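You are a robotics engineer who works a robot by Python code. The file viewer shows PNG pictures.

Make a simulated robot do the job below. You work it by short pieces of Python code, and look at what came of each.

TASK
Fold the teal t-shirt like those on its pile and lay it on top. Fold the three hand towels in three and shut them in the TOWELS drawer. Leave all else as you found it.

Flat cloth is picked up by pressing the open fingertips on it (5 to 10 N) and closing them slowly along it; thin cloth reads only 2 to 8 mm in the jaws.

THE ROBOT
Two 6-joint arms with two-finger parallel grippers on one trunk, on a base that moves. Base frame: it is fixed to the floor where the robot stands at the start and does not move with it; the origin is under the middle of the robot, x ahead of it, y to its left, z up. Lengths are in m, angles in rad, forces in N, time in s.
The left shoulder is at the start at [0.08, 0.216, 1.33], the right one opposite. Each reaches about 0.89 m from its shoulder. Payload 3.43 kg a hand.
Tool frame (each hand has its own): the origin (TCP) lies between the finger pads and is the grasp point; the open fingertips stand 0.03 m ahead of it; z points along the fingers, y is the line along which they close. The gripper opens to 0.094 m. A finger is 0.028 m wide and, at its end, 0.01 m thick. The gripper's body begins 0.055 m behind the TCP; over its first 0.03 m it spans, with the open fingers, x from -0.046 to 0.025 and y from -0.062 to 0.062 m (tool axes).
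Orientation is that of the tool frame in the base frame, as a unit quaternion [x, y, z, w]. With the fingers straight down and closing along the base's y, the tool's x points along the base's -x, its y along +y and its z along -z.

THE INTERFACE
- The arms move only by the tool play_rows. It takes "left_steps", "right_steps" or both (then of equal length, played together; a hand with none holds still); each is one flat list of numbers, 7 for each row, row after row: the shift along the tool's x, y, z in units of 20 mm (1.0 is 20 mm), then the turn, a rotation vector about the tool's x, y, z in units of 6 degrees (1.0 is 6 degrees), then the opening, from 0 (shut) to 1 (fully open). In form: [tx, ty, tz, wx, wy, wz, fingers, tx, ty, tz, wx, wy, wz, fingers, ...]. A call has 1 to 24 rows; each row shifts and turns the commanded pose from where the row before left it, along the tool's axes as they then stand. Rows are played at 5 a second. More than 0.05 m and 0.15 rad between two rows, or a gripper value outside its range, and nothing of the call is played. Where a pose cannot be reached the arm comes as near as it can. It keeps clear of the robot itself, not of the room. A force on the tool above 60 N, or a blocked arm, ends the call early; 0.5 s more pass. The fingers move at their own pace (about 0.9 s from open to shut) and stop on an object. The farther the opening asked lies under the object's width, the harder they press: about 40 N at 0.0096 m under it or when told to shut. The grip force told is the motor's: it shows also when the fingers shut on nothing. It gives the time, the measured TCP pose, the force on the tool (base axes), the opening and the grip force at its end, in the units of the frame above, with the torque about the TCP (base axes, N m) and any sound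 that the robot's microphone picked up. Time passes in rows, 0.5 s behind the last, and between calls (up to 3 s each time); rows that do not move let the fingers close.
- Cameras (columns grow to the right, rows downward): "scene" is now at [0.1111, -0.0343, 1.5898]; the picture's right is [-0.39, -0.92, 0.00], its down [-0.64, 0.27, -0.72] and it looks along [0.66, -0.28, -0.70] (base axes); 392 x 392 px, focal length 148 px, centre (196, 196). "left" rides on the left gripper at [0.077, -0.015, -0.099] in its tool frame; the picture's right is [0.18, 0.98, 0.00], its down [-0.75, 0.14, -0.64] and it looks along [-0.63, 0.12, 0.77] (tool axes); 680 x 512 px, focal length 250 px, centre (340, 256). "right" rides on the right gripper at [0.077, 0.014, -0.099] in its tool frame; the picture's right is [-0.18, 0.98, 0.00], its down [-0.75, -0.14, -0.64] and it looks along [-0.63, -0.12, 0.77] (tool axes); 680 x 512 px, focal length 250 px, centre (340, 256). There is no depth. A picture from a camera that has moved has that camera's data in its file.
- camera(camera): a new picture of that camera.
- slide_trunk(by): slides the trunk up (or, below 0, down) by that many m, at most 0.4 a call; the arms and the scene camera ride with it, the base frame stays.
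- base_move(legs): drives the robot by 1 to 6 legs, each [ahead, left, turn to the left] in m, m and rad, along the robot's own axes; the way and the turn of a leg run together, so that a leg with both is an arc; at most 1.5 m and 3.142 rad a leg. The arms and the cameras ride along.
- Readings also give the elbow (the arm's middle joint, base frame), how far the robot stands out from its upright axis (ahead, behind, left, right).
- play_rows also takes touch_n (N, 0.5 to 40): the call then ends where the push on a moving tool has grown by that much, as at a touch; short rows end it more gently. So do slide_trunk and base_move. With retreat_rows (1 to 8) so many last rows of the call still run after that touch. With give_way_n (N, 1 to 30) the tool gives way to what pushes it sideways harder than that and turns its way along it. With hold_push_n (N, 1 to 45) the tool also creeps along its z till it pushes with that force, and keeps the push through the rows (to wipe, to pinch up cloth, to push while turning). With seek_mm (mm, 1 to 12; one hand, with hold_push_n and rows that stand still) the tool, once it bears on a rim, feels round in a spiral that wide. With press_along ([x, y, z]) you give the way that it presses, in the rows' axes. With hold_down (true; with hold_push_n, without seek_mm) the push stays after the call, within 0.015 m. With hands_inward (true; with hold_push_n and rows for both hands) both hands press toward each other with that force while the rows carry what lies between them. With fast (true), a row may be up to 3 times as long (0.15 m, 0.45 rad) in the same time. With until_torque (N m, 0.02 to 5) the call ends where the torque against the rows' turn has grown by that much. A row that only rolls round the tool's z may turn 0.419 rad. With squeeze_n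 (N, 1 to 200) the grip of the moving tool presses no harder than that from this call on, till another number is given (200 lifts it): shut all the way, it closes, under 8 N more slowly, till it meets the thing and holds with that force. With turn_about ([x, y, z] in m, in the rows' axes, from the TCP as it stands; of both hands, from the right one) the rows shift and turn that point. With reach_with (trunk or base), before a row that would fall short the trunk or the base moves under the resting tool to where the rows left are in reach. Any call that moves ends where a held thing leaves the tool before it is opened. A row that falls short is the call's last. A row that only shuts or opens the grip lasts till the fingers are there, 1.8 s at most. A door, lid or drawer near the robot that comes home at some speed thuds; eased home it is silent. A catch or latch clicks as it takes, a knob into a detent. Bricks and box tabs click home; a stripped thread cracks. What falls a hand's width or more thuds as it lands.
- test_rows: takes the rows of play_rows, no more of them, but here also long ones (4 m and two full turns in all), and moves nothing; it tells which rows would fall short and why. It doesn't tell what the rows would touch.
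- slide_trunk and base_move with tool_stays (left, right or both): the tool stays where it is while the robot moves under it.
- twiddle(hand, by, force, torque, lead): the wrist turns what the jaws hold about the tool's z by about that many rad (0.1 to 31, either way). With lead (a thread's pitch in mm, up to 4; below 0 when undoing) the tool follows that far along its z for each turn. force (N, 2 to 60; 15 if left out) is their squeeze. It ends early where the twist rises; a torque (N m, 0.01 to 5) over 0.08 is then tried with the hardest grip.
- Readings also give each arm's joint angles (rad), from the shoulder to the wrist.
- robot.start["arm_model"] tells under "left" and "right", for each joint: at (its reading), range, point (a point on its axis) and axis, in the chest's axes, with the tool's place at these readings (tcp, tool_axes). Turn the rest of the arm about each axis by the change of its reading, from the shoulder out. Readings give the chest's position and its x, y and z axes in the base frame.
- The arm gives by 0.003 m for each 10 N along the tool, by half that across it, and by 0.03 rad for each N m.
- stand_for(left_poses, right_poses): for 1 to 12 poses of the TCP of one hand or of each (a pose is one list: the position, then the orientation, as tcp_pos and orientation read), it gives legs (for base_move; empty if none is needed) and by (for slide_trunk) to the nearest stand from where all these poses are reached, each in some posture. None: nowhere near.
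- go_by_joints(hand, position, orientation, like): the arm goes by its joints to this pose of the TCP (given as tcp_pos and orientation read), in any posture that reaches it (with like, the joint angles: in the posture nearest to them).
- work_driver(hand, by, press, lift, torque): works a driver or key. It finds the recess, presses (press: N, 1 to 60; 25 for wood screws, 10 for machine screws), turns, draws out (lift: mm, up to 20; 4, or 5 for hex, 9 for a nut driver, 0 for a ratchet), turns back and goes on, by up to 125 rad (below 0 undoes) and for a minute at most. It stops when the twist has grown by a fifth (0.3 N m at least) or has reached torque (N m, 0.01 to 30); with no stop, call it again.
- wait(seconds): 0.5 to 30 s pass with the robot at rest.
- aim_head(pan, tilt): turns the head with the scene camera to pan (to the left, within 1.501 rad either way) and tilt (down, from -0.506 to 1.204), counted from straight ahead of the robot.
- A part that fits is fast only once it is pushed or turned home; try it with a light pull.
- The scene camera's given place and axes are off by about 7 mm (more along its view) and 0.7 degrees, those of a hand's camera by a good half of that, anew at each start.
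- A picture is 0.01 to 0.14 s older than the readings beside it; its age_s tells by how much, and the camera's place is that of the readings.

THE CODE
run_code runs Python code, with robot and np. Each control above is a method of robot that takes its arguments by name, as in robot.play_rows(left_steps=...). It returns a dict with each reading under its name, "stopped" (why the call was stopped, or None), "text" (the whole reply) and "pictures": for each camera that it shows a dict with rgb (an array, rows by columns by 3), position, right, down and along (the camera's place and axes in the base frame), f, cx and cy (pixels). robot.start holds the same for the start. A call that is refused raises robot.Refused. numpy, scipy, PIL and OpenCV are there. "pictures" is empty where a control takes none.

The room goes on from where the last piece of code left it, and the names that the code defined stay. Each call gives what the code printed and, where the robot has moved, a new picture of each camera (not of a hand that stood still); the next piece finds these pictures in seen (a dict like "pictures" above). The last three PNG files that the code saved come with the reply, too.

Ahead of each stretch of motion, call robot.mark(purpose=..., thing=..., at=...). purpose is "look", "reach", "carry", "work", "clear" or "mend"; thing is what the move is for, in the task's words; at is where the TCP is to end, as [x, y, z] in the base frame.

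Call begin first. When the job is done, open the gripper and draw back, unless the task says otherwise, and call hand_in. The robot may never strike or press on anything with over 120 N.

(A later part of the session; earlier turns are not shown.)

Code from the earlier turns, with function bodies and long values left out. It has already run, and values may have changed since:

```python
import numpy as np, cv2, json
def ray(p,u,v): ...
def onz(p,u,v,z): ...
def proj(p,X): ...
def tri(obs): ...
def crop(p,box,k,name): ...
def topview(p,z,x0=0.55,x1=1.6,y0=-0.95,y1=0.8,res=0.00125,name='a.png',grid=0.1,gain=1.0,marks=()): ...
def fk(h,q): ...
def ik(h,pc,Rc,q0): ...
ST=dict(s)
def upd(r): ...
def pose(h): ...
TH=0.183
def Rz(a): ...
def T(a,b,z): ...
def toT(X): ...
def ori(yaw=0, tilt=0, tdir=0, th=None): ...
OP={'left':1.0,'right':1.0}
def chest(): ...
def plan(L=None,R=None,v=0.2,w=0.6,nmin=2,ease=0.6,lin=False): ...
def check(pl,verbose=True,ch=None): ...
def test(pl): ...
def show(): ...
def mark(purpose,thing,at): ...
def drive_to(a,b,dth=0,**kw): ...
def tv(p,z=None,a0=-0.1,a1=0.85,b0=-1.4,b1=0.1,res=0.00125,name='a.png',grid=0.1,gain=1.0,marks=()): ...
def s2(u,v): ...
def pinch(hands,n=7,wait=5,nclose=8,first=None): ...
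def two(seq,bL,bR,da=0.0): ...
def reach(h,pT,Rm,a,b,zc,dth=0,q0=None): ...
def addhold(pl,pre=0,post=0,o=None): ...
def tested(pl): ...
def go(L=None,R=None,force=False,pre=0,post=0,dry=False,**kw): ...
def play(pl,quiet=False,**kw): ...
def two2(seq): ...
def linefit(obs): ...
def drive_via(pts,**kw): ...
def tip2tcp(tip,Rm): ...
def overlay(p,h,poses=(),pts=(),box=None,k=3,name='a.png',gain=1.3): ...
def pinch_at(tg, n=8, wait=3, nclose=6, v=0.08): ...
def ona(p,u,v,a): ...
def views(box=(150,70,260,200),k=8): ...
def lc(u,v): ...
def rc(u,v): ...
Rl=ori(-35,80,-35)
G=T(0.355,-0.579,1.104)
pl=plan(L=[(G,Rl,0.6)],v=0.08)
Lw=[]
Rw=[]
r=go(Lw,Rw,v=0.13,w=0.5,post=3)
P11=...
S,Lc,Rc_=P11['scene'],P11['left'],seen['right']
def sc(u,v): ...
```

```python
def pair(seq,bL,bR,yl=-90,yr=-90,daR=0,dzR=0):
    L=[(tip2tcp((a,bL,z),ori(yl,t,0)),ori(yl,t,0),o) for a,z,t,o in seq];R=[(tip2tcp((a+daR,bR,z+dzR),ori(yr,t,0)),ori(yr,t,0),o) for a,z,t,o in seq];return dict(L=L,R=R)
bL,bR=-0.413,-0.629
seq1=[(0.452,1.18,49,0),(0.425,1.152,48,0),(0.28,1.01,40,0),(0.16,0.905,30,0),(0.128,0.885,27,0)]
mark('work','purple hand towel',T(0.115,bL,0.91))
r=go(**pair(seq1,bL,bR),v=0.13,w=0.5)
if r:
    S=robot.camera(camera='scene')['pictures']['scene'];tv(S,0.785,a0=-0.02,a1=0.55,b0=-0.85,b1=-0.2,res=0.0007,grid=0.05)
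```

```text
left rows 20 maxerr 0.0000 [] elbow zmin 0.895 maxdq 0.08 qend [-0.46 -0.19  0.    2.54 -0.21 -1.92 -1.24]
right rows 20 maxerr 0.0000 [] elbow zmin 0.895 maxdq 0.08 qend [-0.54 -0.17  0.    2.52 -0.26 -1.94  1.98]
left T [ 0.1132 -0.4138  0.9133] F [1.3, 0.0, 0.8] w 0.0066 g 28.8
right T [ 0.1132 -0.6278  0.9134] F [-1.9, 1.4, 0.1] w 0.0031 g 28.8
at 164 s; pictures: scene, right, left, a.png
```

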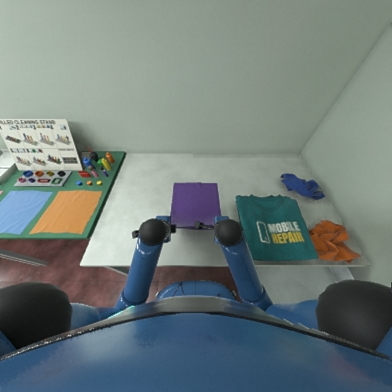

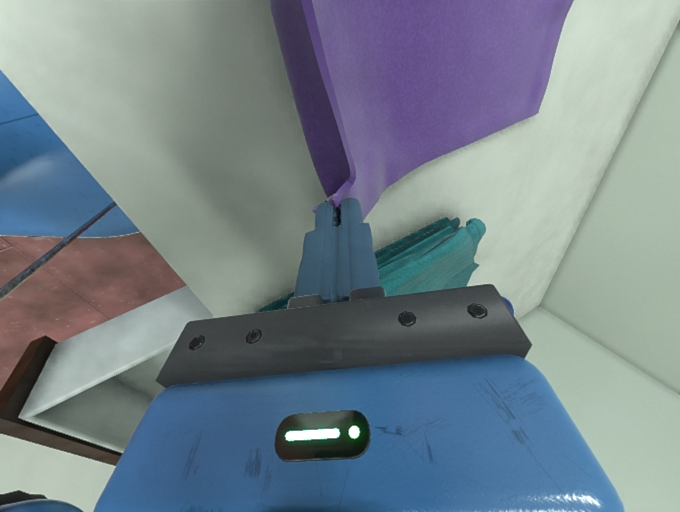

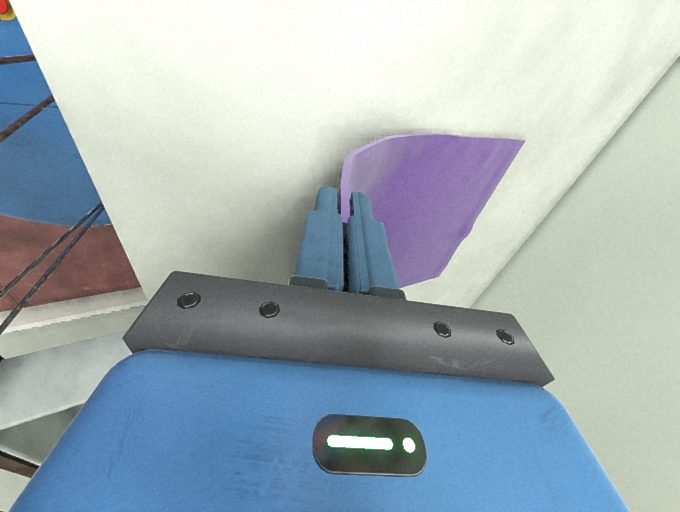

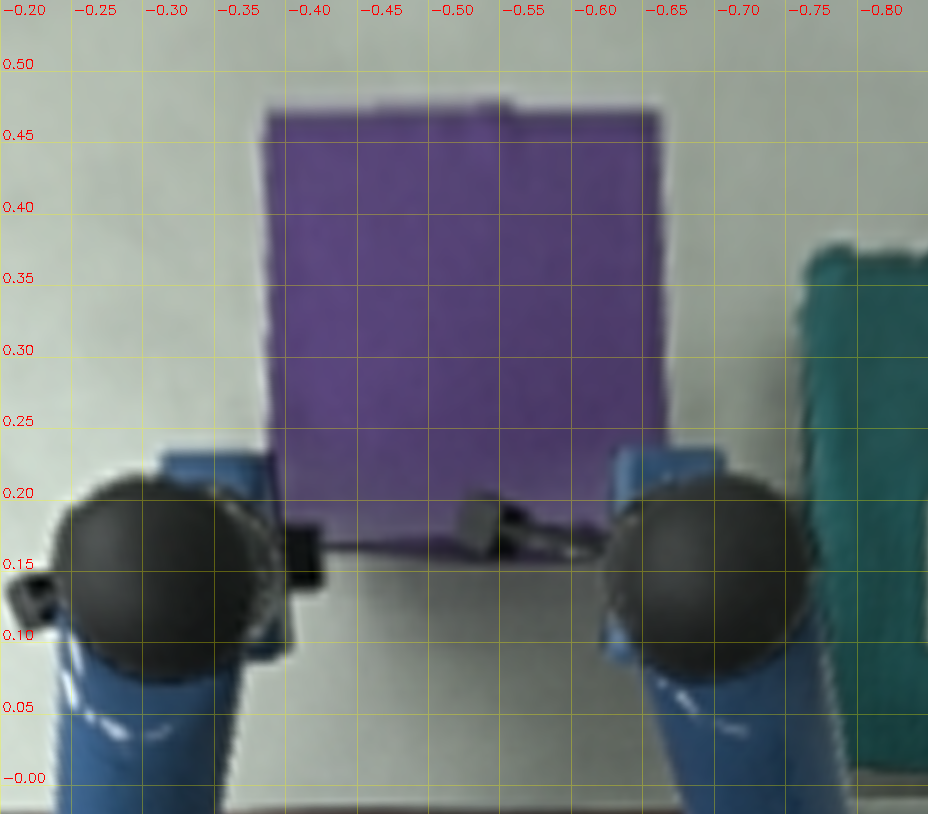

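```python
Lc,Rc_=seen['left'],seen['right']
print(toT(onz(Lc,524,141,0.785)),toT(onz(Lc,438,276,0.785)),toT(onz(Rc_,538,113,0.785)))
X,e=tri([(Lc,438,276),(Rc_,538,113)]);print(toT(X),e)
def onb(p,u,v,b):
    o,d=ray(p,u,v);o=toT(o);d=d@Rz(TH);return o+d*(b-o[1])/d[1]
E=np.array([onb(Lc,u,v,b) for u,v,b in[(524,141,-0.387),(480,137,-0.388),(440,135,-0.389),(405,135,-0.39),(375,141,-0.392),(355,150,-0.394),(346,160,-0.395),(345,190,-0.397),(345,222,-0.399)]])
print(E,np.linalg.norm(np.diff(E,axis=0),axis=1).sum())
```

```text
[ 0.4674 -0.3882  0.785 ] [ 0.4612 -0.6563  0.785 ] [ 0.4671 -0.6648  0.785 ]
[ 0.4766 -0.6679  0.7782] [array([0.5, 0.2]), array([-1. ,  0.2])]
[[ 0.4579 -0.387   0.7899]
 [ 0.3674 -0.388   0.7856]
 [ 0.2954 -0.389   0.7881]
 [ 0.2403 -0.39    0.7949]
 [ 0.1937 -0.392   0.8124]
 [ 0.1641 -0.394   0.8302]
 [ 0.1474 -0.395   0.8475]
 [ 0.1271 -0.397   0.8857]
 [ 0.1135 -0.399   0.9127]] 0.40030062892716667
at 164 s; pictures: none, as the robot has not moved
```

```python
bL,bR=-0.415,-0.631
seq2=[(0.185,0.876,20,0),(0.245,0.848,9,0),(0.275,0.815,2,0),(0.282,0.802,0,0)]
mark('work','purple hand towel',T(0.282,bL,0.832))
r=go(**pair(seq2,bL,bR,daR=0.003),v=0.1,w=0.45)
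if r:
    S=robot.camera(camera='scene')['pictures']['scene'];tv(S,0.787,a0=-0.02,a1=0.55,b0=-0.85,b1=-0.2,res=0.0007,grid=0.05)
```

```text
left rows 13 maxerr 0.0112 [5, 6, 7, 8, 9, 10, 11] elbow zmin 0.896 maxdq 0.11 qend [-0.22  0.37  0.    1.64 -0.   -2.01 -1.36]
right rows 13 maxerr 0.0109 [5, 6, 7, 8, 9, 10, 11] elbow zmin 0.895 maxdq 0.11 qend [-0.24  0.38  0.    1.63  0.   -2.01  1.82]
left hand would fall short: row 5, 6, 7, 9 (row 5: joint 5 at its end (1 is at the shoulder); short by 0.008 m and 0.035 rad; another posture of the arm reaches the last pose; with reach_with the robot looks for a place from which the rows are in reach)
right hand would fall short: row 5, 6, 7, 9 (row 5: joint 5 at its end (1 is at the shoulder); short by 0.008 m and 0.035 rad; another posture of the arm reaches the last pose; with reach_with the robot looks for a place from which the rows are in reach)
NOT PLAYED
at 164 s; pictures: scene
```

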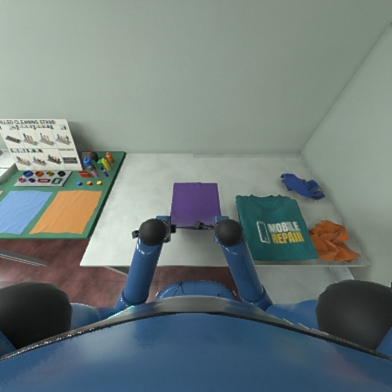

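```python
seq2=[(0.185,0.876,24,0),(0.245,0.848,15,0),(0.276,0.816,7,0),(0.284,0.802,3,0)]
r=go(**pair(seq2,bL,bR,daR=0.003),v=0.1,w=0.45)
if r:
    S=robot.camera(camera='scene')['pictures']['scene'];tv(S,0.787,a0=-0.02,a1=0.55,b0=-0.85,b1=-0.2,res=0.0007,grid=0.05)
```

```text
left rows 12 maxerr 0.0000 [] elbow zmin 0.896 maxdq 0.11 qend [-0.22  0.35  0.    1.68 -0.01 -1.97 -1.36]
right rows 12 maxerr 0.0000 [] elbow zmin 0.895 maxdq 0.11 qend [-0.25  0.35  0.    1.67 -0.01 -1.97  1.82]
left T [ 0.2821 -0.415   0.8324] F [1.0, -0.6, 1.2] w 0.0066 g 28.5
right T [ 0.2847 -0.6307  0.8315] F [-2.3, 0.0, 2.5] w 0.0031 g 28.2
at 167 s; pictures: scene, right, left, a.png
```

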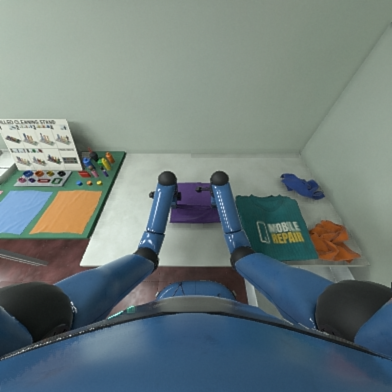

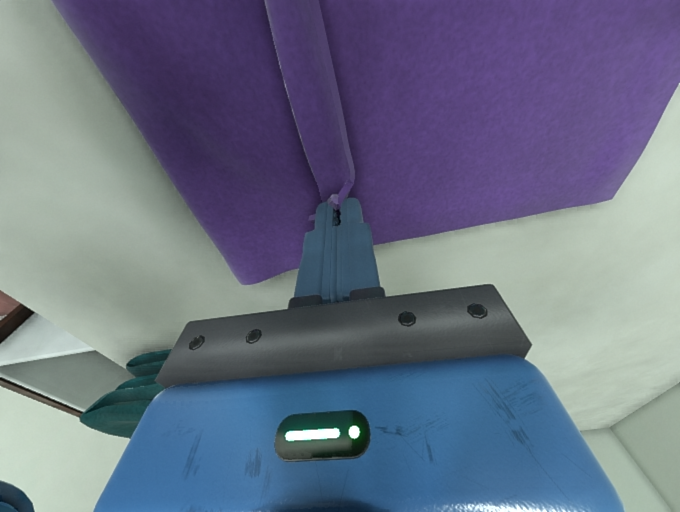

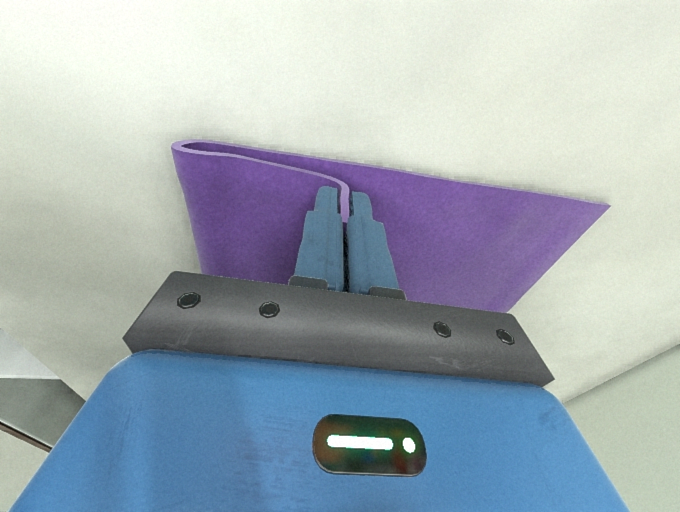

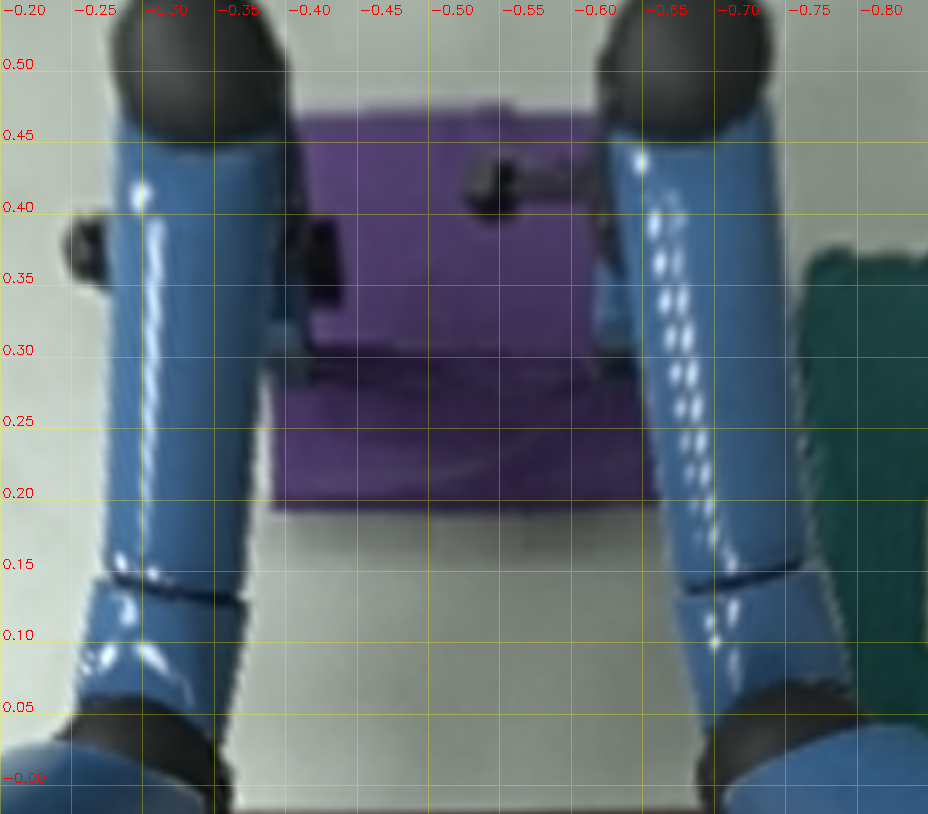

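```python
OP['left']=OP['right']=0.3
mark('reach','purple hand towel',T(0.437,-0.408,0.85))
L=[(tip2tcp((0.305,-0.415,0.825),ori(-90,6,0)),ori(-90,6,0),0.35),(tip2tcp((0.36,-0.412,0.85),ori(-90,4,0)),ori(-90,4,0),0.45),(tip2tcp((0.437,-0.408,0.82),ori(-90)),ori(-90),0.53)]
R=[(tip2tcp((0.308,-0.631,0.825),ori(-90,6,0)),ori(-90,6,0),0.35),(tip2tcp((0.36,-0.638,0.85),ori(-90,4,0)),ori(-90,4,0),0.45),(tip2tcp((0.437,-0.646,0.82),ori(-90)),ori(-90),0.53)]
r=go(L,R,v=0.13,pre=3)
if r:
    tv(robot.camera(camera='left')['pictures']['left'],0.786,a0=0.15,a1=0.52,b0=-0.72,b1=-0.33,res=0.0005,grid=0.05,name='a.png')
    tv(robot.camera(camera='right')['pictures']['right'],0.786,a0=0.15,a1=0.52,b0=-0.72,b1=-0.33,res=0.0005,grid=0.05,name='b.png')
```

```text
left rows 9 maxerr 0.0000 [] elbow zmin 0.931 maxdq 0.19 qend [-0.16  0.87  0.    0.82 -0.   -1.69 -1.43]
right rows 9 maxerr 0.0000 [] elbow zmin 0.932 maxdq 0.18 qend [-0.16  0.86  0.    0.85  0.   -1.7   1.74]
left T [ 0.4373 -0.4087  0.8501] F [0.3, -0.2, 0.5] w 0.0504 g 0.1
right T [ 0.4376 -0.6464  0.8494] F [-0.9, -2.8, 0.6] w 0.0508 g 0.0
at 170 s; pictures: scene, right, left, a.png, b.png
```

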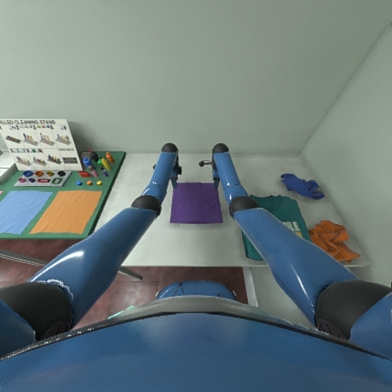

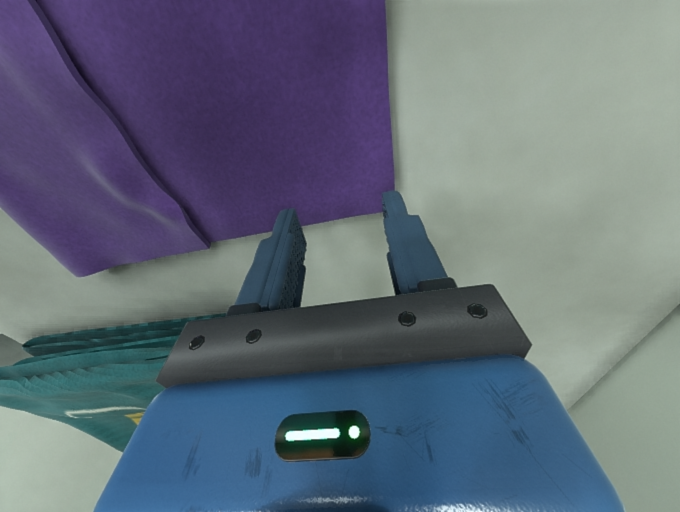

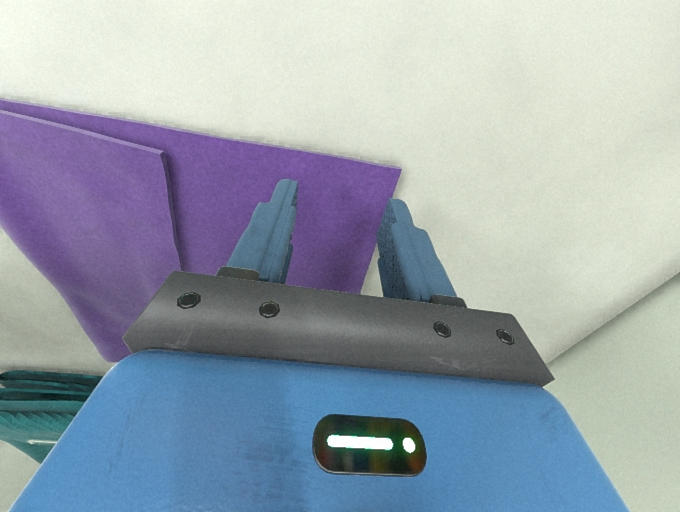

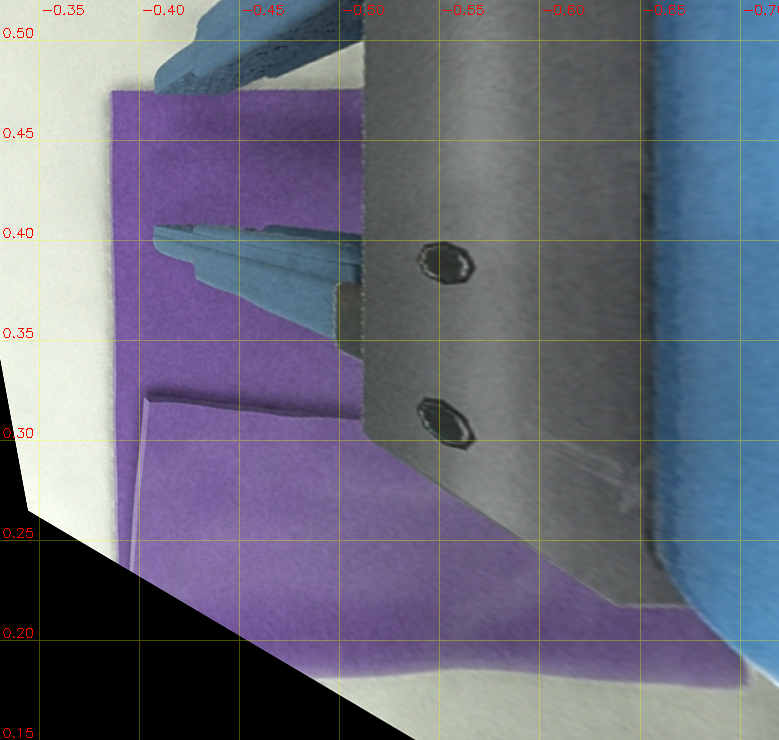

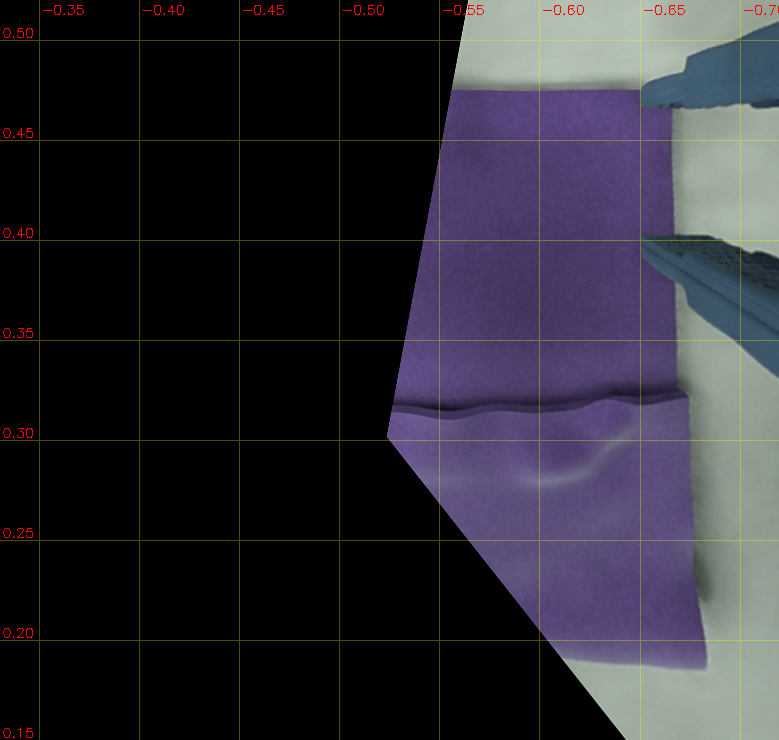

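```python
mark('work','purple hand towel',T(0.443,-0.407,0.816))
r=pinch_at({'left':(T(0.443,-0.407,0.82),ori(-90)),'right':(T(0.443,-0.645,0.82),ori(-90))},n=8,wait=3)
```

```text
left T [ 0.4421 -0.4067  0.8133] F [-0.7, -0.1, 8.9] w 0.0079 g 39.3
right T [ 0.4432 -0.6445  0.8135] F [-4.0, -1.9, 8.1] w 0.0088 g 37.6
at 176 s; pictures: scene, right, left
```

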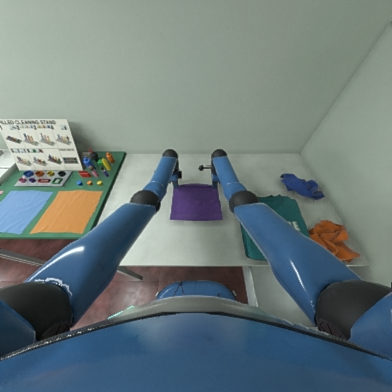

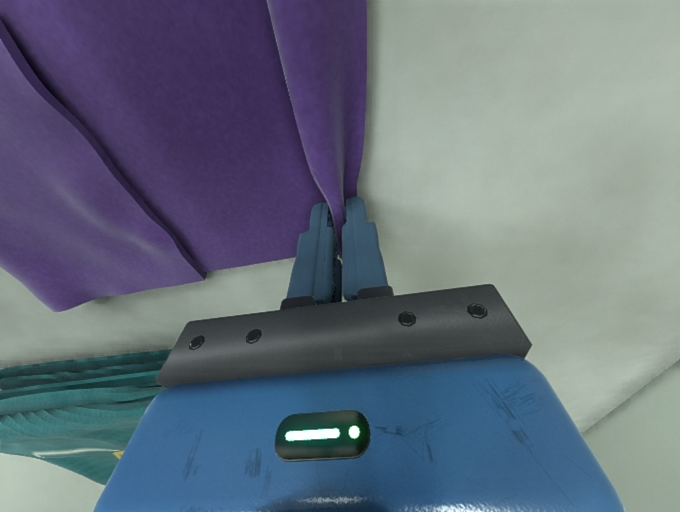

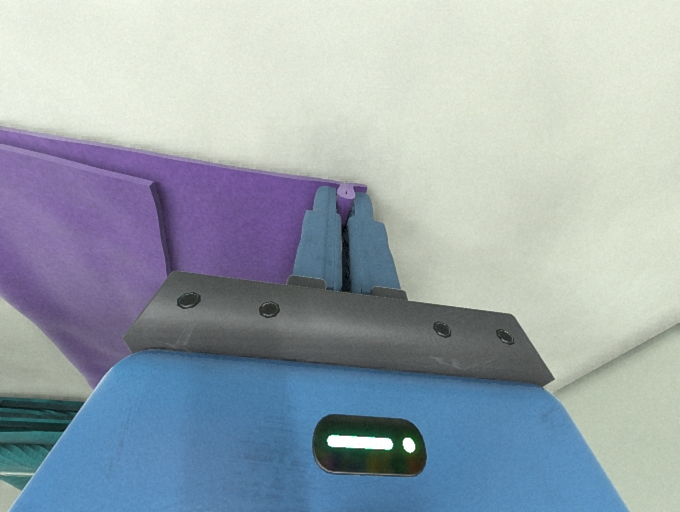

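```python
Lc=seen['left'];print('inner edge',toT(onz(Lc,154,181,0.791)),'fold',toT(onz(seen['right'],58,311,0.792)),toT(onz(seen['scene'],196,220,0.79)))
bL,bR=-0.407,-0.645
seq3=[(0.425,0.826,6,0),(0.36,0.868,20,0),(0.30,0.85,28,0),(0.268,0.822,32,0),(0.262,0.812,33,0)]
mark('work','purple hand towel',T(0.246,bL,0.837))
r=go(**pair(seq3,bL,bR),v=0.1,w=0.45)
```

```text
inner edge [ 0.3436 -0.3991  0.791 ] fold [ 0.2141 -0.6796  0.792 ] [ 0.2076 -0.5295  0.79  ]
left rows 15 maxerr 0.0000 [] elbow zmin 0.897 maxdq 0.18 qend [-0.29 -0.03  0.    2.07 -0.15 -1.49 -1.32]
right rows 15 maxerr 0.0000 [] elbow zmin 0.897 maxdq 0.18 qend [-0.31 -0.03  0.    2.08 -0.18 -1.5   1.86]
left T [ 0.246  -0.4081  0.8325] F [2.0, -0.4, 0.6] w 0.0057 g 30.4
right T [ 0.2448 -0.6451  0.8319] F [-2.0, 1.8, -1.3] w 0.0055 g 23.7
at 179 s; pictures: scene, right, left
```

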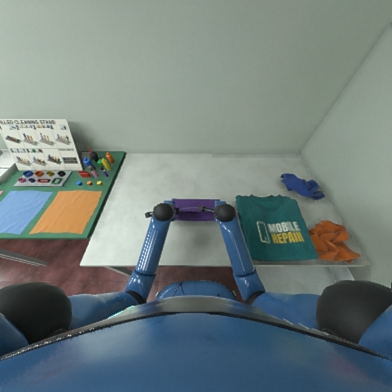

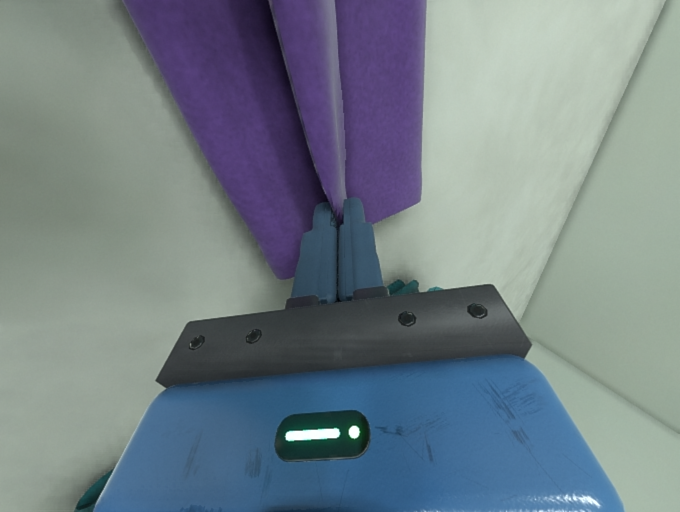

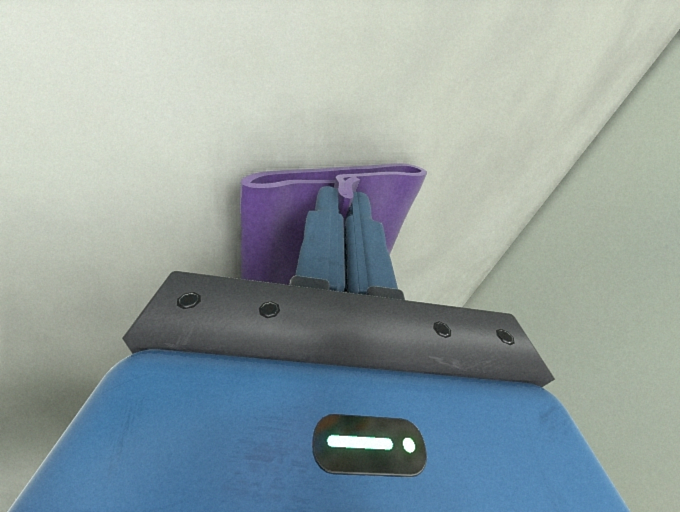

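```python
print(toT(onb(seen['left'],243,181,-0.39)),toT(onb(seen['left'],427,171,-0.388)),ST['chest position'])
OP['left']=OP['right']=0.25
mark('clear','purple hand towel',T(0.21,bL,0.89))
r=go(**pair([(0.235,0.82,33,0.35),(0.215,0.835,30,0.5),(0.225,0.865,22,0.7)],bL,bR),v=0.1,pre=3)
```

```text
[-0.6454 -0.8721  0.7894] [-0.5175 -0.8938  0.798 ] [0.535, 0.0131, 1.2596]
left rows 7 maxerr 0.0000 [] elbow zmin 0.895 maxdq 0.14 qend [-0.29  0.07  0.    2.22 -0.11 -1.92 -1.35]
right rows 7 maxerr 0.0000 [] elbow zmin 0.895 maxdq 0.14 qend [-0.31  0.07  0.    2.22 -0.13 -1.92  1.83]
left T [ 0.2133 -0.4062  0.8934] F [0.4, -0.8, -0.5] w 0.066 g 0.1
right T [ 0.214  -0.6451  0.8922] F [-1.9, 1.0, -1.6] w 0.0656 g 0.1
at 186 s; pictures: scene, right, left
```

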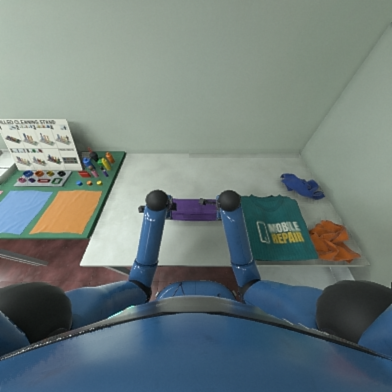

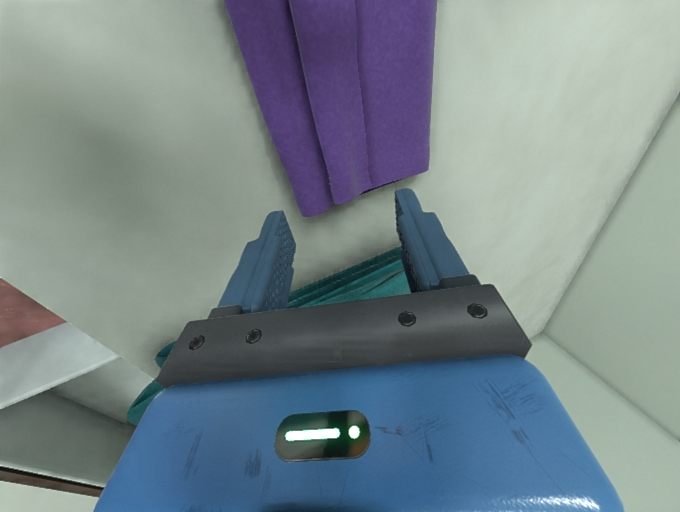

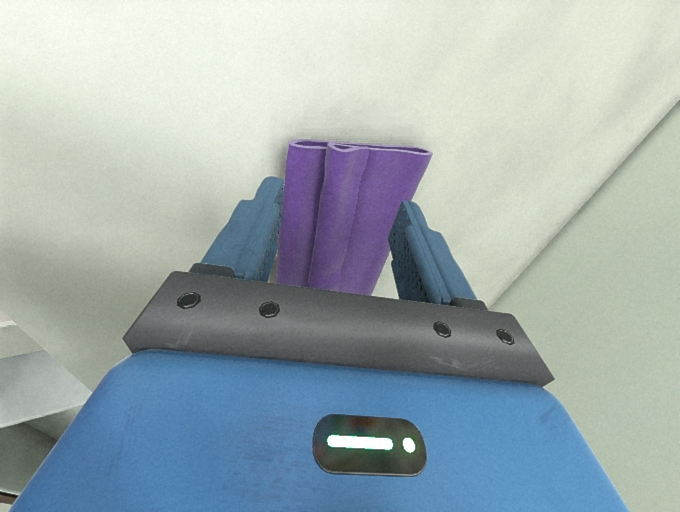

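```python
Lc,Rc_=seen['left'],seen['right']
crop(Lc,(275,125,445,200),8,'a.png')
tv(Lc,0.797,a0=0.15,a1=0.42,b0=-0.70,b1=-0.35,res=0.0004,grid=0.025,name='b.png')
tv(Rc_,0.797,a0=0.15,a1=0.42,b0=-0.70,b1=-0.35,res=0.0004,grid=0.025,name='c.png',gain=1.5);
```

```text
at 186 s; pictures: a.png, b.png, c.png
```

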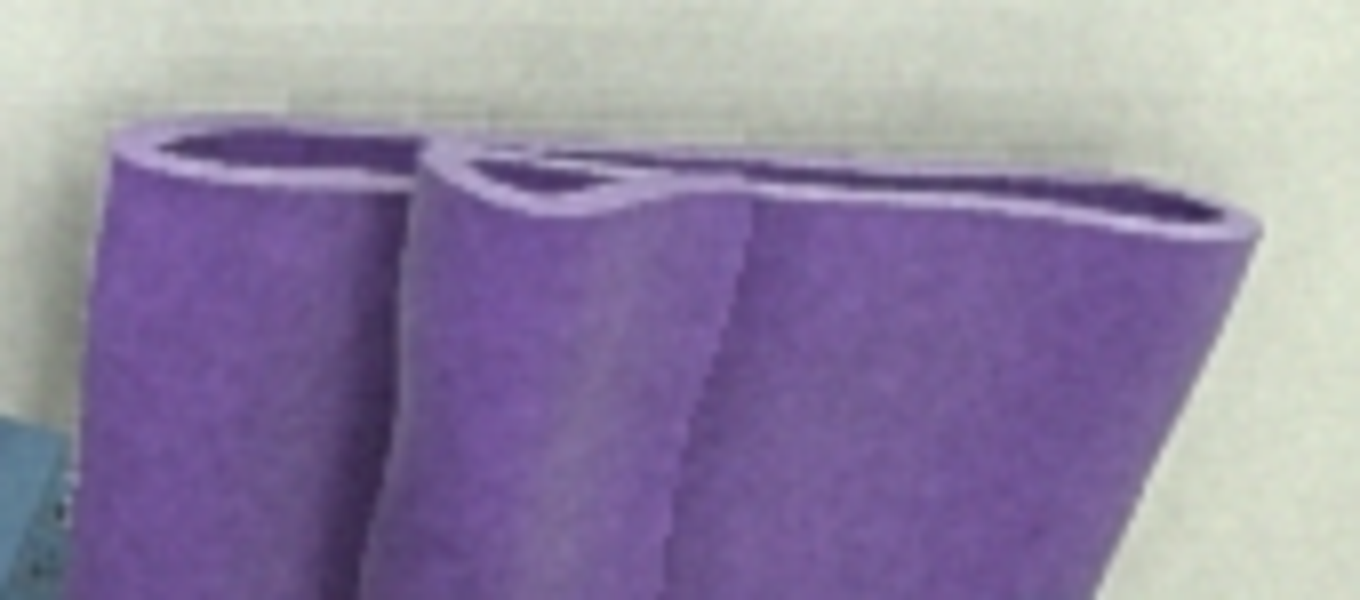

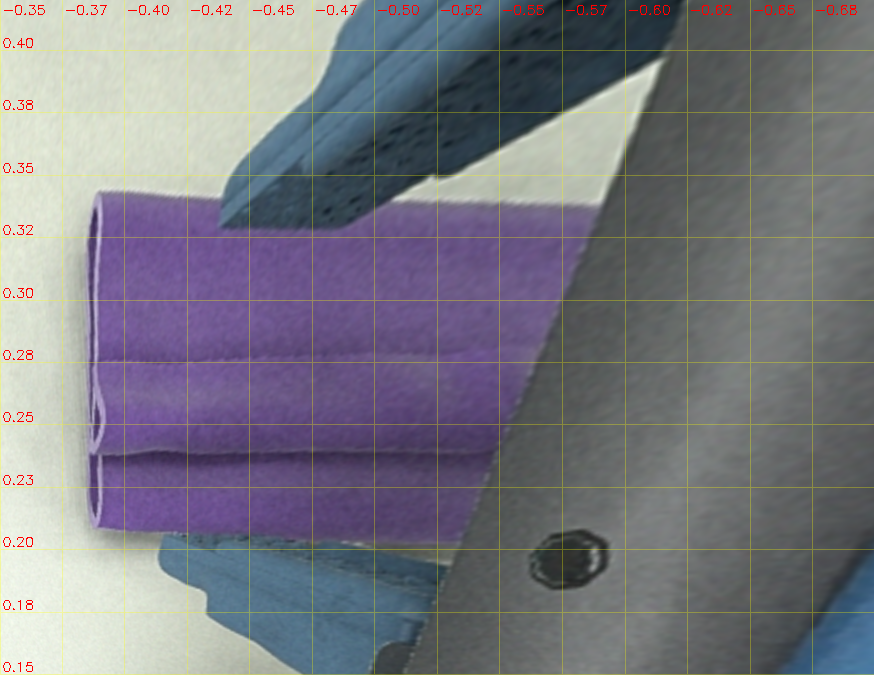

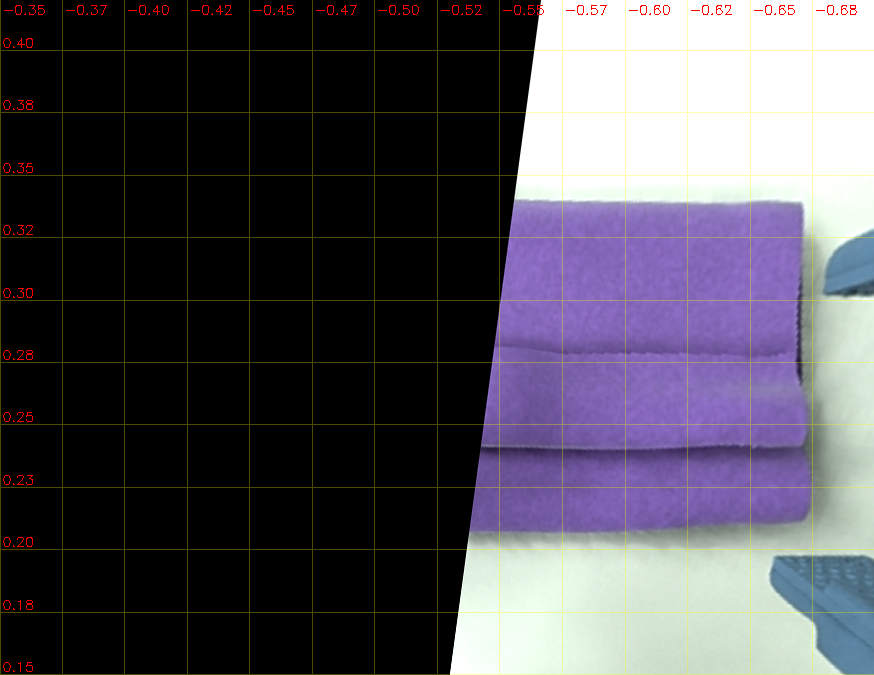

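```python
mark('mend','purple hand towel',T(0.243,-0.425,0.824))
drive_to(-0.395,-0.535,tool_stays='both')
bL,bR=-0.425,-0.63
r=go(**pair([(0.243,0.825,0,1.0),(0.243,0.794,0,1.0)],bL,bR),v=0.1,post=2)
```

```text
base [-0.3937 -0.5386  0.    ] -0.0030000000000000027 None [0.66, 0.36, 0.34, 0.36]
left rows 7 maxerr 0.0000 [] elbow zmin 0.939 maxdq 0.17 qend [-0.18  0.65  0.    1.14  0.   -1.8  -1.39]
right rows 7 maxerr 0.0000 [] elbow zmin 0.942 maxdq 0.17 qend [-0.22  0.67  0.    1.12  0.   -1.78  1.79]
left T [ 0.2431 -0.4246  0.8238] F [0.0, 0.1, 1.3] w 0.0939 g 0.1
right T [ 0.2438 -0.6299  0.8243] F [-0.6, -0.3, 1.2] w 0.0939 g 0.1
at 192 s; pictures: scene, right, left
```

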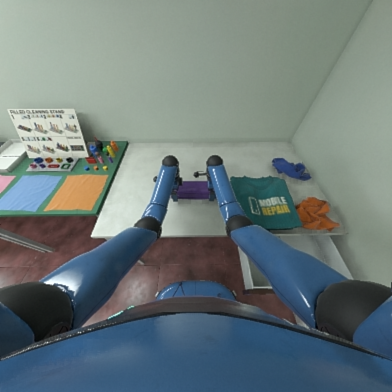

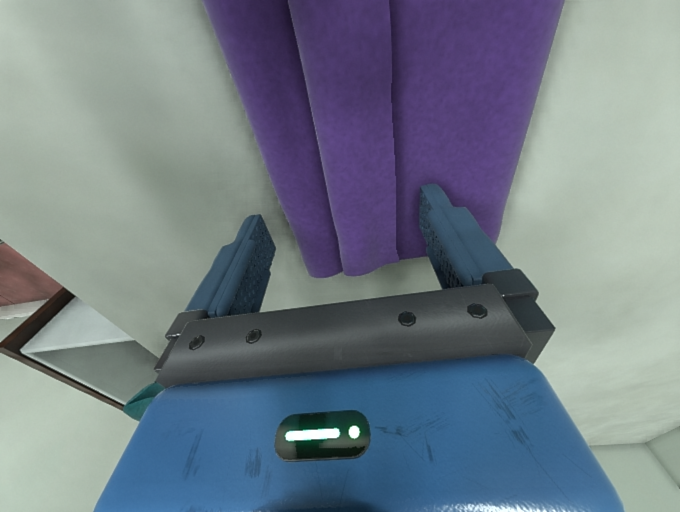

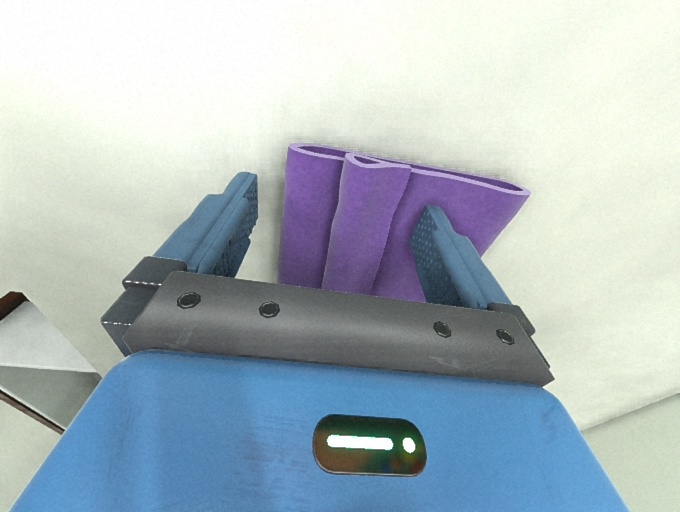

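```python
X,e=tri([(Lc,368.7,149.5),(seen['left'],411,167.5)]);print('hem edge',toT(X),e)
X,e=tri([(Lc,432.5,153.5),(seen['left'],530,193)]);print('far fold',toT(X),e)
mark('mend','purple hand towel',T(0.15,-0.425,0.835))
r=go(**pair([(0.225,0.793,0,1.0),(0.19,0.795,0,1.0),(0.165,0.801,0,1.0),(0.145,0.808,0,1.0)],bL,bR),v=0.06)
```

```text
hem edge [ 0.2702 -0.3861  0.8043] [array([ 0.1, -0.9]), array([-0.4,  1.3])]
far fold [ 0.3334 -0.386   0.8066] [array([ 0., -0.]), array([-0.,  0.])]
left rows 11 maxerr 0.0037 [11] elbow zmin 0.936 maxdq 0.06 qend [-0.22  0.37  0.    1.65 -0.   -2.01 -1.35]
right rows 11 maxerr 0.0022 [] elbow zmin 0.938 maxdq 0.06 qend [-0.26  0.39  0.    1.63  0.   -2.01  1.83]
left hand would fall short: row 11 (row 11: joint 5 at its end (1 is at the shoulder); short by 0.005 m and 0.0 rad; the last pose is in reach with the trunk moved by 0.05 m; with reach_with the robot looks for a place from which the rows are in reach)
NOT PLAYED
at 192 s; pictures: scene
```

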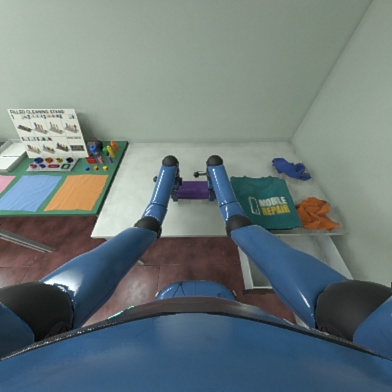

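```python
r=go(**pair([(0.225,0.7935,0,1.0),(0.19,0.795,0,1.0),(0.165,0.80,1,1.0),(0.145,0.806,3,1.0)],bL,bR),v=0.06)
```

```text
left rows 11 maxerr 0.0000 [] elbow zmin 0.932 maxdq 0.06 qend [-0.23  0.35  0.    1.69 -0.01 -1.98 -1.35]
right rows 11 maxerr 0.0000 [] elbow zmin 0.934 maxdq 0.07 qend [-0.27  0.36  0.    1.67 -0.01 -1.98  1.83]
left T [ 0.1439 -0.4253  0.8366] F [0.8, -1.1, 0.3] w 0.0939 g 0.1
right T [ 0.1437 -0.63    0.8355] F [0.1, -0.5, -0.5] w 0.0939 g 0.0
at 194 s; pictures: scene, right, left
```

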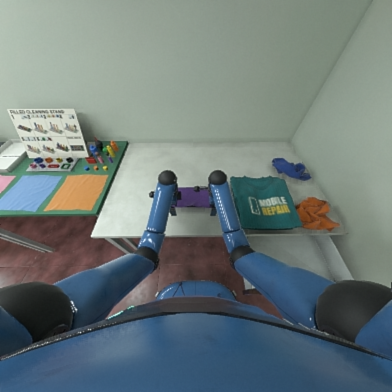

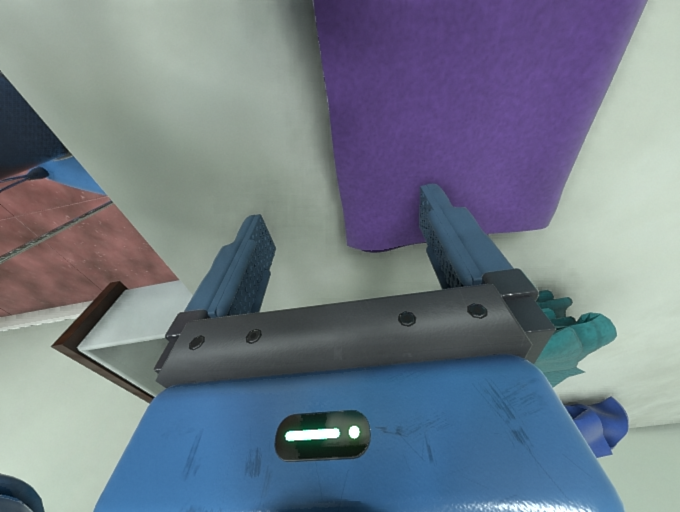

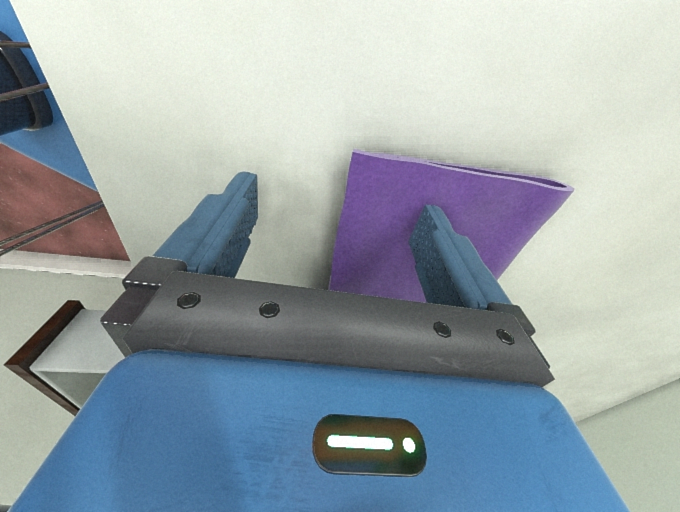

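```python
Lc,Rc_=seen['left'],seen['right']
crop(Lc,(335,130,595,230),5,'a.png')
tv(Lc,0.795,a0=0.08,a1=0.35,b0=-0.70,b1=-0.35,res=0.0004,grid=0.025,name='b.png')
tv(Rc_,0.795,a0=0.08,a1=0.35,b0=-0.70,b1=-0.35,res=0.0004,grid=0.025,name='c.png',gain=1.5);
```

```text
at 194 s; pictures: a.png, b.png, c.png
```

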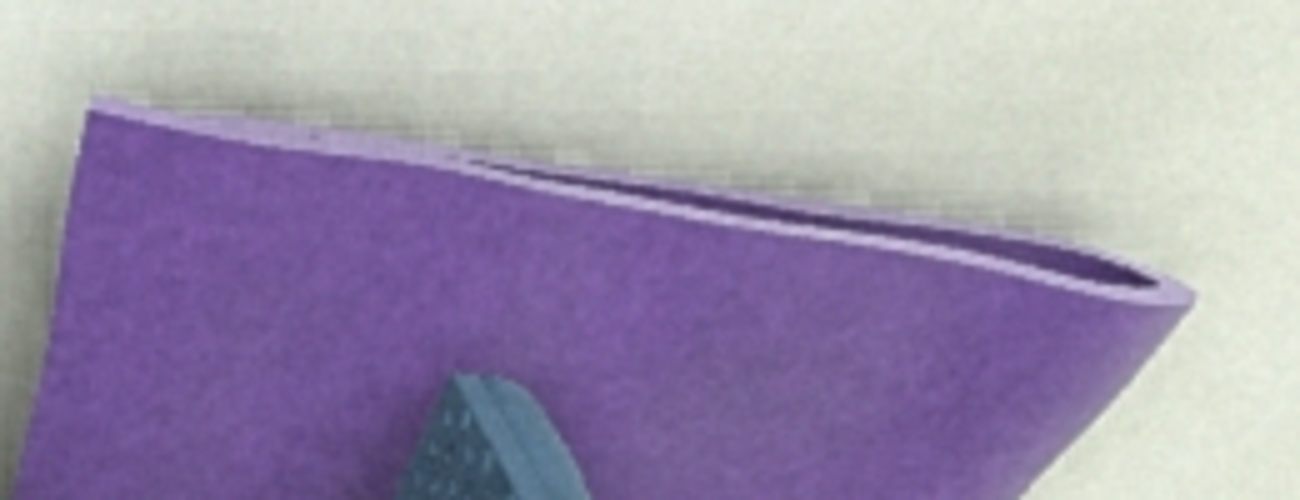

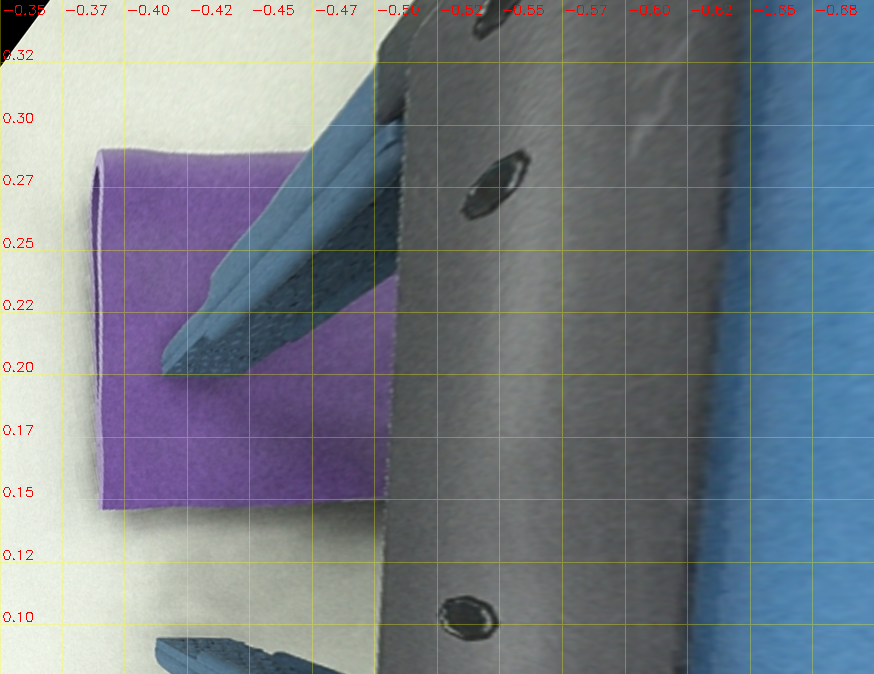

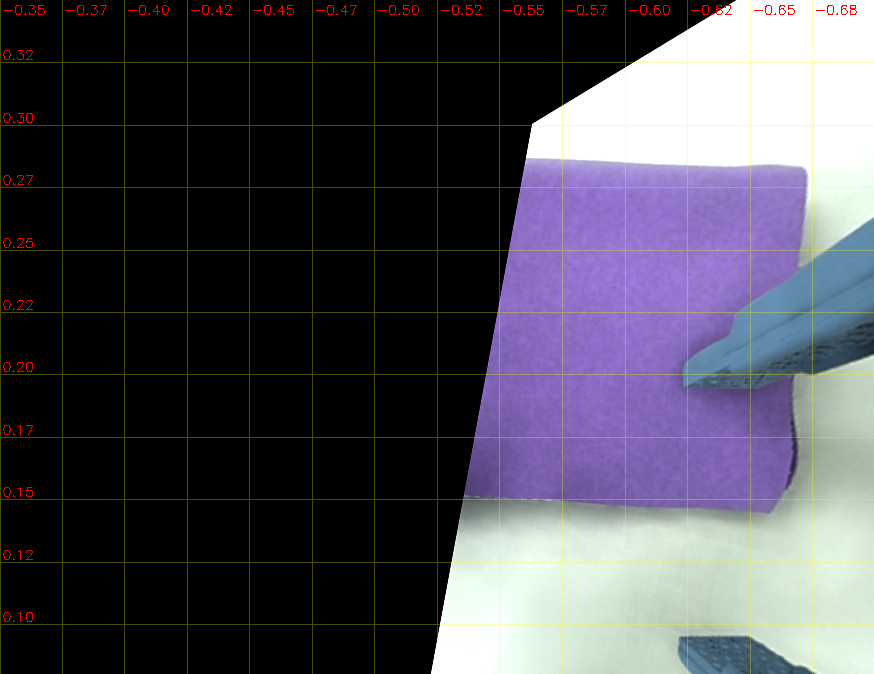

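```python
bL,bR=-0.415,-0.643
mark('reach','purple hand towel',T(0.198,bL,0.82))
r=go(**pair([(0.17,0.817,3,0.8),(0.198,0.812,0,0.64),(0.198,0.798,0,0.64)],bL,bR),v=0.08,w=0.4)
if r:
    mark('work','purple hand towel',T(0.198,bL,0.82))
    r=pinch(['left','right'],n=9,wait=4,nclose=8)
```

```text
left rows 7 maxerr 0.0000 [] elbow zmin 0.932 maxdq 0.10 qend [-0.18  0.51  0.    1.4  -0.   -1.91 -1.39]
right rows 7 maxerr 0.0000 [] elbow zmin 0.934 maxdq 0.10 qend [-0.21  0.52  0.    1.39  0.   -1.91  1.78]
left T [ 0.198  -0.4152  0.8272] F [1.0, -0.9, 2.1] w 0.0601 g 0.1
right T [ 0.1973 -0.6435  0.8284] F [-1.6, 1.4, -0.9] w 0.0598 g 0.2
left T [ 0.1976 -0.4156  0.8194] F [0.5, -2.4, 9.7] w 0.0136 g 34.5
right T [ 0.1971 -0.6427  0.8198] F [-2.5, -0.3, 8.9] w 0.0139 g 36.9
at 202 s; pictures: scene, right, left
```

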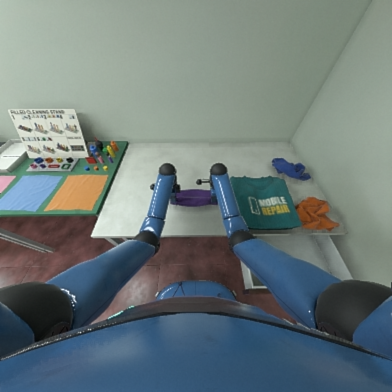

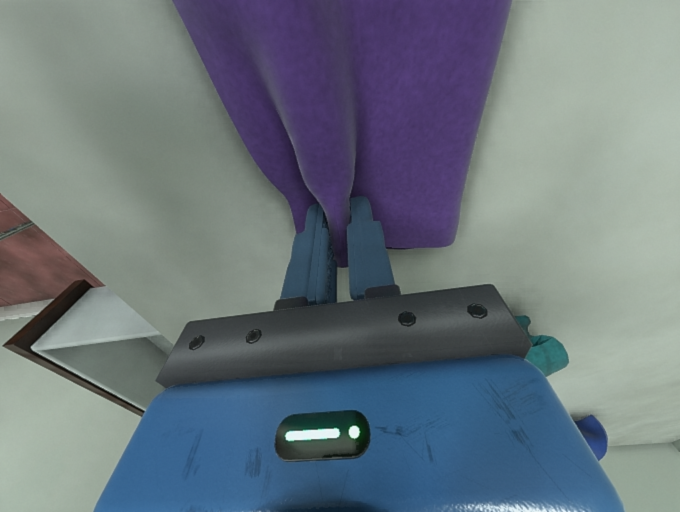

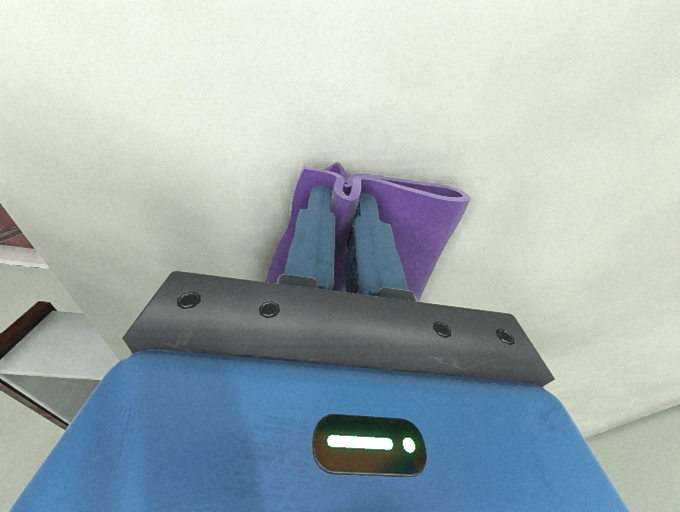

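```python
mark('carry','purple hand towel',T(0.19,bL,0.93))
r=go(**pair([(0.198,0.82,4,0),(0.198,0.90,16,0)],bL+0.001,bR-0.001),v=0.12)
crop(robot.camera(camera='left')['pictures']['left'],(250,100,480,290),5,'a.png')
```

```text
left rows 7 maxerr 0.0000 [] elbow zmin 0.950 maxdq 0.09 qend [-0.2   0.45  0.    1.82 -0.06 -1.99 -1.4 ]
right rows 7 maxerr 0.0000 [] elbow zmin 0.952 maxdq 0.09 qend [-0.24  0.46  0.    1.8  -0.07 -1.99  1.77]
left T [ 0.1911 -0.414   0.9242] F [1.0, -0.4, -0.2] w 0.013 g 32.5
right T [ 0.1914 -0.6439  0.9244] F [-1.2, 1.9, -1.0] w 0.0134 g 35.2
at 204 s; pictures: scene, right, left, a.png
```

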